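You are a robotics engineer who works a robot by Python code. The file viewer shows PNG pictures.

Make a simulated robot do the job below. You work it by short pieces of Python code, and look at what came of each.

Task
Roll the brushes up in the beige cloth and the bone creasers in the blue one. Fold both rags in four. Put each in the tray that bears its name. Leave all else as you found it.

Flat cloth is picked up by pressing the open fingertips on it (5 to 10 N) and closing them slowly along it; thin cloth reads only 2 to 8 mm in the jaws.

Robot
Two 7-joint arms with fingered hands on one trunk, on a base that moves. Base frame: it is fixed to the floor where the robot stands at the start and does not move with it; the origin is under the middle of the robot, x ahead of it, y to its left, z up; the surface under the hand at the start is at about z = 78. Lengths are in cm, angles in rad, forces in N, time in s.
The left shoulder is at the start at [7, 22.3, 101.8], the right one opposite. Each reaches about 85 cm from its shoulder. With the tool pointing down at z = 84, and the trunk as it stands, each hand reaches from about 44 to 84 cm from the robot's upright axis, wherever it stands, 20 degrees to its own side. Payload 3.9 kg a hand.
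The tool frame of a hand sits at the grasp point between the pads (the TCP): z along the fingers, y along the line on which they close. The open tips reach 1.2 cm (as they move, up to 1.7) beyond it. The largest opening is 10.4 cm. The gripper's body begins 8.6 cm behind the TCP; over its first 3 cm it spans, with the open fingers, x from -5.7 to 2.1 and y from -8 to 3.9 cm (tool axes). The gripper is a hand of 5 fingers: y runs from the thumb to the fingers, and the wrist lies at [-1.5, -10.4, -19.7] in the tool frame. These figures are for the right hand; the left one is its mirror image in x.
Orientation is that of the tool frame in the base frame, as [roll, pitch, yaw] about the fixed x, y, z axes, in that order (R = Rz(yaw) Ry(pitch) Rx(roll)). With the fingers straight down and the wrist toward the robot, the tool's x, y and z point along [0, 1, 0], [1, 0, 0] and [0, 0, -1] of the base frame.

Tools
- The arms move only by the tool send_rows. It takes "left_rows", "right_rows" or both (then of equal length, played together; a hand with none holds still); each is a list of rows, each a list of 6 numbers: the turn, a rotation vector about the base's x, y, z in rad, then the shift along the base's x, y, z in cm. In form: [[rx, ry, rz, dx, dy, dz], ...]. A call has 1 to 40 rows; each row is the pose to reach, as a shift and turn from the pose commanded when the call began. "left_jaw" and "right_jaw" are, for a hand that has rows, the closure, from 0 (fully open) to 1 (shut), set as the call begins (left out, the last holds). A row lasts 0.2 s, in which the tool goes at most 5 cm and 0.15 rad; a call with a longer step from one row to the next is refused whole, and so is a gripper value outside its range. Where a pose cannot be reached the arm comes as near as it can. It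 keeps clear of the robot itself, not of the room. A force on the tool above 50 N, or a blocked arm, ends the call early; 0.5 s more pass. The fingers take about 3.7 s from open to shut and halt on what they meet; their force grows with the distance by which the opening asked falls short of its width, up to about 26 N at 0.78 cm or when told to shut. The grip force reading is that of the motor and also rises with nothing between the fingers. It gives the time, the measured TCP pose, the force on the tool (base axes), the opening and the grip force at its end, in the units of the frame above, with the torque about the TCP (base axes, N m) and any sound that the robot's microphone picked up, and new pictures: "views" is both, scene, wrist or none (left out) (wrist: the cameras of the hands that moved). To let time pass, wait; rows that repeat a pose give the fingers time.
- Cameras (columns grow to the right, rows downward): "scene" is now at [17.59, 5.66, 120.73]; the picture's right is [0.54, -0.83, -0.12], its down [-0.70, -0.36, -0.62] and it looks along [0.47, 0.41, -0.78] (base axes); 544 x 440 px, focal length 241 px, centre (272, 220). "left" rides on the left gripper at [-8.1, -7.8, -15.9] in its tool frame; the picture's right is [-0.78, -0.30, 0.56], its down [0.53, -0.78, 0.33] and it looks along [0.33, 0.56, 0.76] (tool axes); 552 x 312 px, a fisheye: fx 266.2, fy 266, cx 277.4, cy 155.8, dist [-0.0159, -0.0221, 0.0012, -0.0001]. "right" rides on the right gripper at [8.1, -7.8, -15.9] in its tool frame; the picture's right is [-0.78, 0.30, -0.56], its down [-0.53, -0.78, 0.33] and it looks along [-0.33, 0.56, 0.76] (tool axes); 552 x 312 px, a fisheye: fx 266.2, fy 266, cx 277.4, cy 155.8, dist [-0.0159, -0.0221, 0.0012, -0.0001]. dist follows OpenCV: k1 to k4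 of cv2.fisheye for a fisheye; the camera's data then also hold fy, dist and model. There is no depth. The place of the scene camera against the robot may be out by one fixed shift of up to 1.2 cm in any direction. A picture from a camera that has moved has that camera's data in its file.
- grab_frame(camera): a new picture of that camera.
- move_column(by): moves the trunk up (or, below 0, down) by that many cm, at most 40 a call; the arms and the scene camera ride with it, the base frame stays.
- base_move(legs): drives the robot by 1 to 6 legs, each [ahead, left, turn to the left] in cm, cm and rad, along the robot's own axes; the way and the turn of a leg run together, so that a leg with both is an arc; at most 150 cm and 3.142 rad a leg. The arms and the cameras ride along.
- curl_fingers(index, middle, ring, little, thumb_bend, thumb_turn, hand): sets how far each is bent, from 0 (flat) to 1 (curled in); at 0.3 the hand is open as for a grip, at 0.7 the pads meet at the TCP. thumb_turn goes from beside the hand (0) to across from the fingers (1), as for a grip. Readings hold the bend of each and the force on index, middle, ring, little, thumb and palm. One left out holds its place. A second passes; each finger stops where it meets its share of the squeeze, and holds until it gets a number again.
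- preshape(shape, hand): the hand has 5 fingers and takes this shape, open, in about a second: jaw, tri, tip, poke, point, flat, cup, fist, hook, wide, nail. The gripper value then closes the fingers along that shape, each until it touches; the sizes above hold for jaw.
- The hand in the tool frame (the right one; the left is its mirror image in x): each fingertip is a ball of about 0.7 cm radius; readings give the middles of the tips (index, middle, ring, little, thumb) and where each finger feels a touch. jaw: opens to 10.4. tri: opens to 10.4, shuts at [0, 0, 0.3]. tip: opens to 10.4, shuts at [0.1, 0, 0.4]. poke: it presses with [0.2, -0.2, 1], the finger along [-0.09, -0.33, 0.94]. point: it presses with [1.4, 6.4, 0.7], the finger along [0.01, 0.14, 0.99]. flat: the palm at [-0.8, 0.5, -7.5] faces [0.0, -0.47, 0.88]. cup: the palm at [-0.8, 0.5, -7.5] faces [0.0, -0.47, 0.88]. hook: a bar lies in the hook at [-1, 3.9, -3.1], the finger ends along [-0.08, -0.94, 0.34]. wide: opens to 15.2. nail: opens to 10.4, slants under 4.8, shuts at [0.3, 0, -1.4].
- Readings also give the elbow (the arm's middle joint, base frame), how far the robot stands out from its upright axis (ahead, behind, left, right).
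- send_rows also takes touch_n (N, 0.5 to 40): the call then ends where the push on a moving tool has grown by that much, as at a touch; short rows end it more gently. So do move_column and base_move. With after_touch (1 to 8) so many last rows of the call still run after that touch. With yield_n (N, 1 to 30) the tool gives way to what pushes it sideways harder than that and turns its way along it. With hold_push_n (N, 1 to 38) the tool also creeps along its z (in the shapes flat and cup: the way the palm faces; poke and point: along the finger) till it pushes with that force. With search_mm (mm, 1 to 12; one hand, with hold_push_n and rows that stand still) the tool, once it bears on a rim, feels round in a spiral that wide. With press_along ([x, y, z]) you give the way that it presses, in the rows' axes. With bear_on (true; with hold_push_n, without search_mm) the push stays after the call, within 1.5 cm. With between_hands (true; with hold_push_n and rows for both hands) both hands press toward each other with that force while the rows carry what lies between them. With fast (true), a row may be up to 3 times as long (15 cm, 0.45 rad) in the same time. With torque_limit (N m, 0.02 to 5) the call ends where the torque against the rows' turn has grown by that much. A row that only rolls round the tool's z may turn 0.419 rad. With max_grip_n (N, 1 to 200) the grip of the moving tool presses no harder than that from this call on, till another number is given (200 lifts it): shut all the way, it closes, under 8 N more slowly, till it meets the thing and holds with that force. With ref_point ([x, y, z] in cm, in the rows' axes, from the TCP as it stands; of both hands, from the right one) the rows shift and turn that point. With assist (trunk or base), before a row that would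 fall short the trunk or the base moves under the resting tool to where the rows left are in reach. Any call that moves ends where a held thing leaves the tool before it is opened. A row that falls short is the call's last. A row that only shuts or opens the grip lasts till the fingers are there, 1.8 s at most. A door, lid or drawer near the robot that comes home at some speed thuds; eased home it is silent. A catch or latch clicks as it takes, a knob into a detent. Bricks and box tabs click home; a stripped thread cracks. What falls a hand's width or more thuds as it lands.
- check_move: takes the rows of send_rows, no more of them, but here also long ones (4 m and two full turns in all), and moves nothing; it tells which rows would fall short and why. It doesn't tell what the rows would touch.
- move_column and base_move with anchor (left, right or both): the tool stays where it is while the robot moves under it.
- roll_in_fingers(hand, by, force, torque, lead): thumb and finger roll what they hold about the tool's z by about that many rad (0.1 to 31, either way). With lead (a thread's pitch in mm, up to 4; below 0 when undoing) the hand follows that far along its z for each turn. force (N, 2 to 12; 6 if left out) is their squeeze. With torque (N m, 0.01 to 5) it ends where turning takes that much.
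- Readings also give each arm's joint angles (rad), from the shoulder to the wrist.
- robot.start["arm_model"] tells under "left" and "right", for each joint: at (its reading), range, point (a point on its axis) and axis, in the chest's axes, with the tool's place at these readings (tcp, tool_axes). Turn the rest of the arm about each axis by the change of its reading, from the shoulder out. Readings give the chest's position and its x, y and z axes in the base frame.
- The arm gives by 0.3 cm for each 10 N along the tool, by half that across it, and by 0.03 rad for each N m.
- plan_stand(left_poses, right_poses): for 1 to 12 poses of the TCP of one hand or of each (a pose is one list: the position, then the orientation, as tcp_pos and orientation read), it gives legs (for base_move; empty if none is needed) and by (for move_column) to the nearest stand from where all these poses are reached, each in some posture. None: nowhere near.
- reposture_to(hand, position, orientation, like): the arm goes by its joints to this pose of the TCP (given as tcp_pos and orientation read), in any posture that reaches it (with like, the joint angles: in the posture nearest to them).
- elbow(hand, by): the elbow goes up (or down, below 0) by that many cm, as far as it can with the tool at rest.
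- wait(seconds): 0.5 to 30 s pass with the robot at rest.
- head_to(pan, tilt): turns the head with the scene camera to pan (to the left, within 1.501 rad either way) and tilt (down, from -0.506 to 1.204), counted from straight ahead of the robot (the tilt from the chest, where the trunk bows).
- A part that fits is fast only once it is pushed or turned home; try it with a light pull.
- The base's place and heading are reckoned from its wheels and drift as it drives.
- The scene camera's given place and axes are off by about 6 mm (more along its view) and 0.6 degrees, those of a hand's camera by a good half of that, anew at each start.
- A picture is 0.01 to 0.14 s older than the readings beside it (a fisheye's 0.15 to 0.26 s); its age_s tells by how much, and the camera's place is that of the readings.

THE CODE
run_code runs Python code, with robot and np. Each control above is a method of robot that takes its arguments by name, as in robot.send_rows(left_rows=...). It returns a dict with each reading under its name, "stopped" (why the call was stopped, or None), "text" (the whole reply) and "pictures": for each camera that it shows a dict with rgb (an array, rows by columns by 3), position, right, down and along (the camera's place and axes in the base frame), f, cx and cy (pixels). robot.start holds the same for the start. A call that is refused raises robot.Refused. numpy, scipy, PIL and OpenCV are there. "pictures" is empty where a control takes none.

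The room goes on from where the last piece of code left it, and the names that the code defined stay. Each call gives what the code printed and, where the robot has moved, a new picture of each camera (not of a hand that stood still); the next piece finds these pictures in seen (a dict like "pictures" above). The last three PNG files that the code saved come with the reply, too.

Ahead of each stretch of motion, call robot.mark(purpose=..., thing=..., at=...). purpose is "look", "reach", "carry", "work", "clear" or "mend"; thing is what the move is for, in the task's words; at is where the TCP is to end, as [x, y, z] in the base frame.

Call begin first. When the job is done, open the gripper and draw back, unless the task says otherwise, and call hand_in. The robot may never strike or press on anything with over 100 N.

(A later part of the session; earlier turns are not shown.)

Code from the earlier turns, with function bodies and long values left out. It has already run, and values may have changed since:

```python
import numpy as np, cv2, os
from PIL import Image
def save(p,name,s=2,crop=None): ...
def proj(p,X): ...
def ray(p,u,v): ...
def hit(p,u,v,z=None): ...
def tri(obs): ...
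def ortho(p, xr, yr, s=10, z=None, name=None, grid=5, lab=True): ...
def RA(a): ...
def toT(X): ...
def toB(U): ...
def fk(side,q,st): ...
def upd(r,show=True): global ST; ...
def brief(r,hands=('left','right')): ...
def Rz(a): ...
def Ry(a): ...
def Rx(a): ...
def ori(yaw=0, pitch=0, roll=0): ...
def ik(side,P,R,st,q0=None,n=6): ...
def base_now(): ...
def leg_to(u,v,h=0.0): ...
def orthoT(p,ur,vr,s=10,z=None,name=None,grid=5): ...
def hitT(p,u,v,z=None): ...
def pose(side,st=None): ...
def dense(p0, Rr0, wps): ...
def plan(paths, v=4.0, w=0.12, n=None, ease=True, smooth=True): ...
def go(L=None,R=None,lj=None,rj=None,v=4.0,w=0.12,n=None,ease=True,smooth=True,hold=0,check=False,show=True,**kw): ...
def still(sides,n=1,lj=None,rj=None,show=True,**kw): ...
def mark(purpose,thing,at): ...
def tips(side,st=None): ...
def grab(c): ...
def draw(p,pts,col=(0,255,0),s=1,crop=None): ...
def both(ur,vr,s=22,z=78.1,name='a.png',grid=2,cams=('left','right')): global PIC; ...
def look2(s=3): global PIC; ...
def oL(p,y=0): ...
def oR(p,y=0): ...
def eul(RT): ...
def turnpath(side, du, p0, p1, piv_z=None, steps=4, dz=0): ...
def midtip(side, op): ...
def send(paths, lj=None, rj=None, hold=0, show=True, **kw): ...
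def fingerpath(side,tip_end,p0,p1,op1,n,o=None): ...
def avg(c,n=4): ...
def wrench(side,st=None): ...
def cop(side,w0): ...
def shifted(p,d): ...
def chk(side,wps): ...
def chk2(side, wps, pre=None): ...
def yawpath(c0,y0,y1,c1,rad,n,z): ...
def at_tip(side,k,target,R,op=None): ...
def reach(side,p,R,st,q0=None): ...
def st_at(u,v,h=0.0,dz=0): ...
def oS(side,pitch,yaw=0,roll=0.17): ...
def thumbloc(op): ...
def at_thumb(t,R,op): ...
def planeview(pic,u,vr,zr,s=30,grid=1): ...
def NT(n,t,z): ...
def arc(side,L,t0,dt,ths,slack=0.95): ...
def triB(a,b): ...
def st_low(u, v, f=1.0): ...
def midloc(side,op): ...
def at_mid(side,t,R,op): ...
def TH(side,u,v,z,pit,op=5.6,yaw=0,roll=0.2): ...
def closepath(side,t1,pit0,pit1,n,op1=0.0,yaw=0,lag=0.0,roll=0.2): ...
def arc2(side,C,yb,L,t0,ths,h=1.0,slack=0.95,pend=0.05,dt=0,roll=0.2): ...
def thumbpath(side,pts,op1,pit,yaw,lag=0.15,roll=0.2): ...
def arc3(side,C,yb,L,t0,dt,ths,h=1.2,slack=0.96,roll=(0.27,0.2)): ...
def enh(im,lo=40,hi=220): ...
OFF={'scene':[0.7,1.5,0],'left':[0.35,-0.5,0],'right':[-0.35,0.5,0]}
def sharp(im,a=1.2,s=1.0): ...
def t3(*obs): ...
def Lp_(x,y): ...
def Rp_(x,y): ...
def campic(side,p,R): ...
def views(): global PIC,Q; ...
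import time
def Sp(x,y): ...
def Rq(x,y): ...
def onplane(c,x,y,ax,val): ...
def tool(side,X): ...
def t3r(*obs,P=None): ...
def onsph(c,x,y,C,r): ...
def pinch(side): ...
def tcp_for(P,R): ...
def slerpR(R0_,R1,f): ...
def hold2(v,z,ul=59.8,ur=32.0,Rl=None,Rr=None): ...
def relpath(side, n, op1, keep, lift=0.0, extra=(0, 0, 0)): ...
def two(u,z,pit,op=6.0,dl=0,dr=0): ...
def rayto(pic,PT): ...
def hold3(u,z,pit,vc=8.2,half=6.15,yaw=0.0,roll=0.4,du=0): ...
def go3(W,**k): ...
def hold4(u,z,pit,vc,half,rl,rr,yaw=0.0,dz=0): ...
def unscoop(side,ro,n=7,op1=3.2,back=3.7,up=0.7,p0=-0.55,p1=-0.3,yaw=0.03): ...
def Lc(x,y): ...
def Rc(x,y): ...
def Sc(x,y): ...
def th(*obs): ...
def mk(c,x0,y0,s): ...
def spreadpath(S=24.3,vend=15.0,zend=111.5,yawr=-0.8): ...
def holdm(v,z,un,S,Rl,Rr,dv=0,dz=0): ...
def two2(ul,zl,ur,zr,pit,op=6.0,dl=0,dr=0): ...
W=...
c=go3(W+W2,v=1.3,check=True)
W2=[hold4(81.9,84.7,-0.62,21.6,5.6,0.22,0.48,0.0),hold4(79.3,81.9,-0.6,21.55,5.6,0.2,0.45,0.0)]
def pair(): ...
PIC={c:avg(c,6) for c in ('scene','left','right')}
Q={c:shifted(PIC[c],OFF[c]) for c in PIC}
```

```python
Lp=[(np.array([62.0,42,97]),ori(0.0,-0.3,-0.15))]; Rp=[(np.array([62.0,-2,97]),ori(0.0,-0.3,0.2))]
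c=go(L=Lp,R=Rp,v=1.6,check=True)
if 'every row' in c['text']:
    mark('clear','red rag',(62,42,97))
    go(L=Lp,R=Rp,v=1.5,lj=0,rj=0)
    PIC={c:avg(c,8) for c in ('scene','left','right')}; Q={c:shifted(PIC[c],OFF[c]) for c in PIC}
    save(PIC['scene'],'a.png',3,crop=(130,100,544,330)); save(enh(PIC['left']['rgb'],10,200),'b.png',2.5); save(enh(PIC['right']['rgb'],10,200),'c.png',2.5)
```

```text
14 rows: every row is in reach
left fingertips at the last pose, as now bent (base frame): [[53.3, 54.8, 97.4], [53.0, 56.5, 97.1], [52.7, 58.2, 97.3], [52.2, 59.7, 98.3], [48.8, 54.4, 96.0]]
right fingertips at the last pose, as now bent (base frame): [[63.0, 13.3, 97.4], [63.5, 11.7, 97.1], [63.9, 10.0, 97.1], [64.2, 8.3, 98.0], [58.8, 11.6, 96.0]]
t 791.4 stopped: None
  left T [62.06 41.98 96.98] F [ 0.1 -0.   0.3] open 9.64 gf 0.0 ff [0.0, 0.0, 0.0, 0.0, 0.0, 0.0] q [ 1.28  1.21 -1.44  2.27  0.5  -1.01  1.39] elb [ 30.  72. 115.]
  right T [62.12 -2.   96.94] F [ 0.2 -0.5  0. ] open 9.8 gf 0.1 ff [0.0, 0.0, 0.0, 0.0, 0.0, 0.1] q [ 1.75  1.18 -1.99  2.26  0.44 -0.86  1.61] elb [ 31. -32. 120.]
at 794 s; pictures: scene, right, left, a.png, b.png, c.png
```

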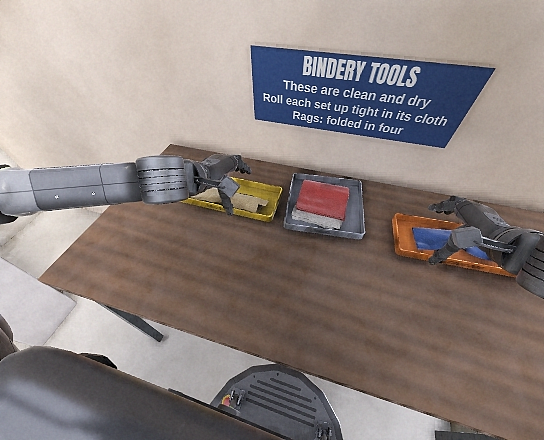

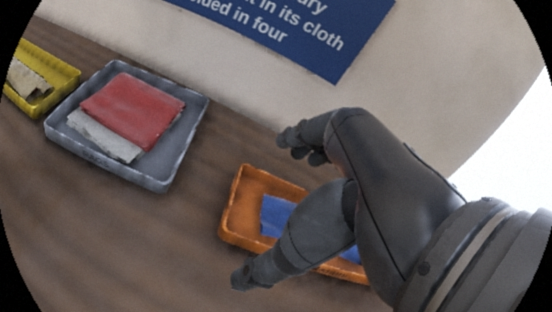

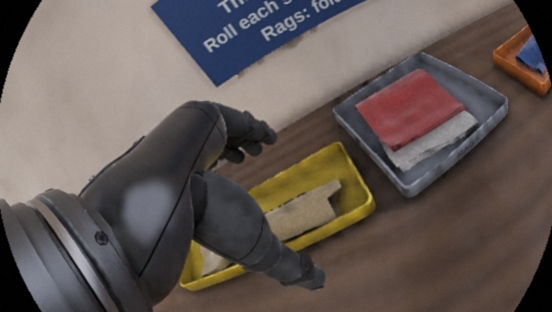

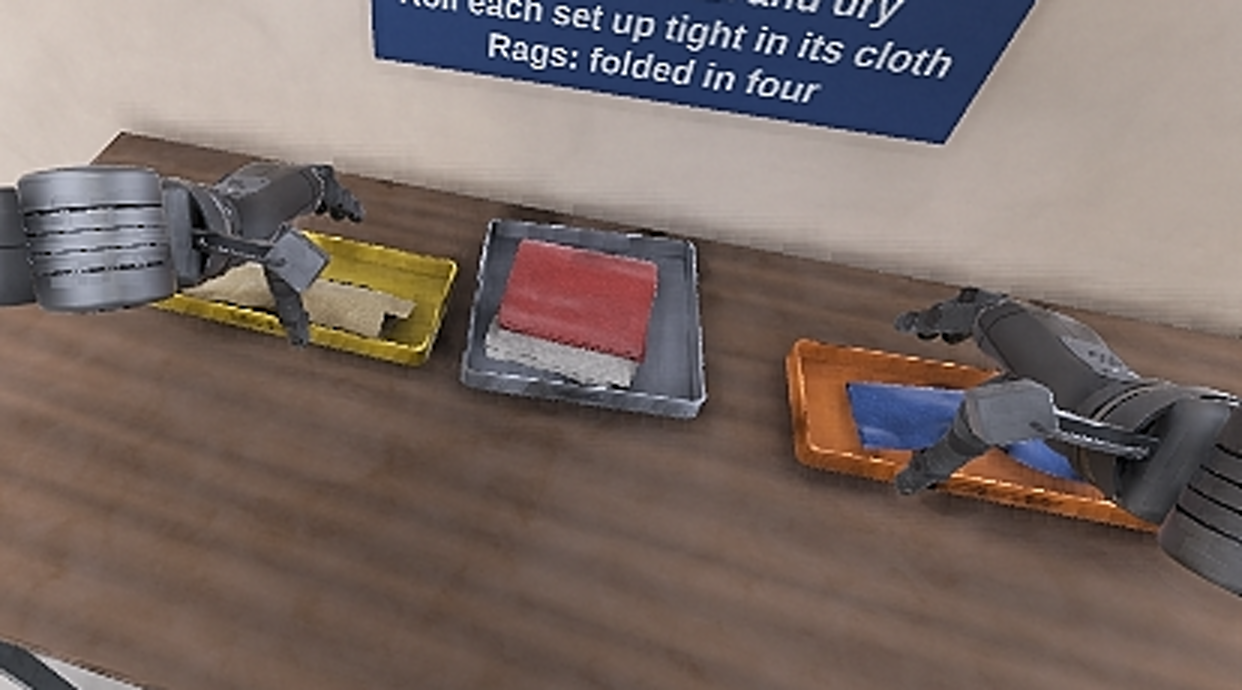

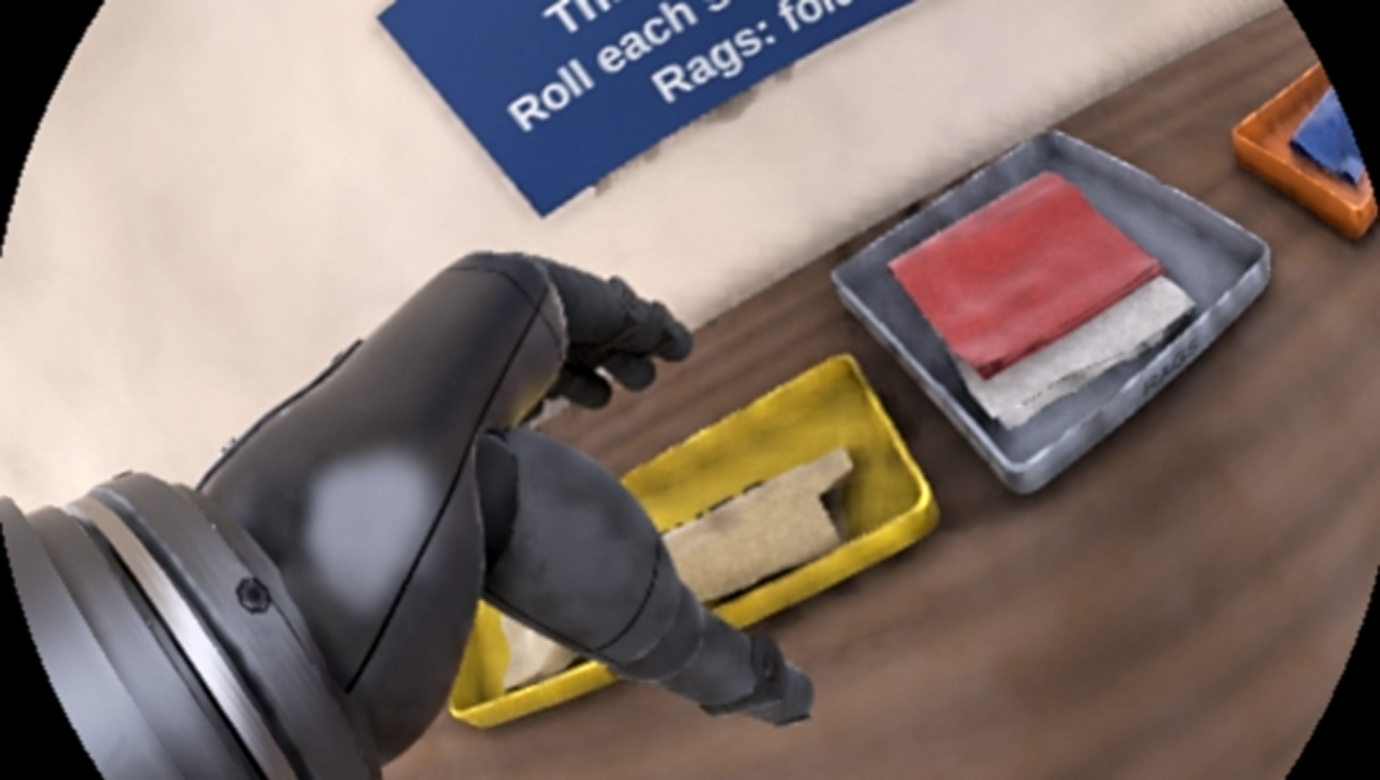

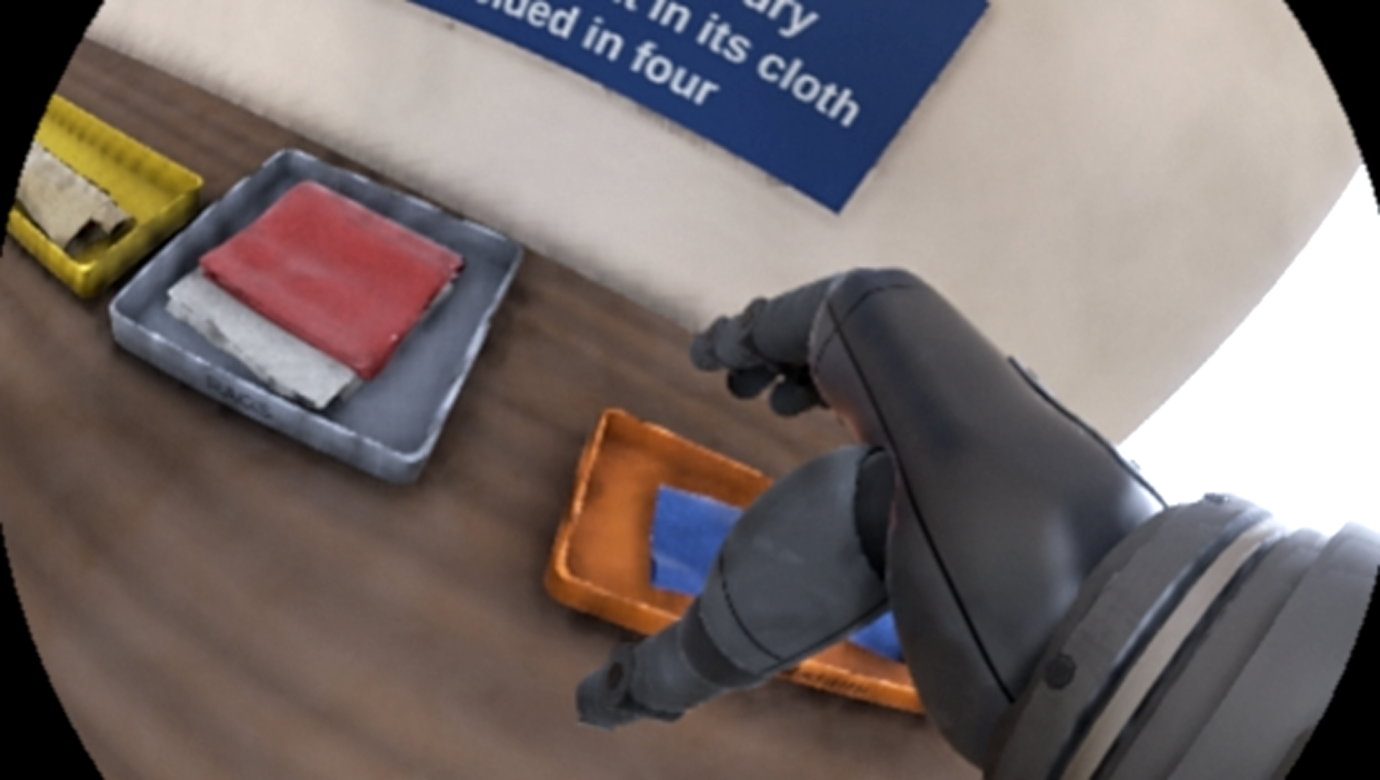

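Request:
hand_in()

```text
Handed in.
```

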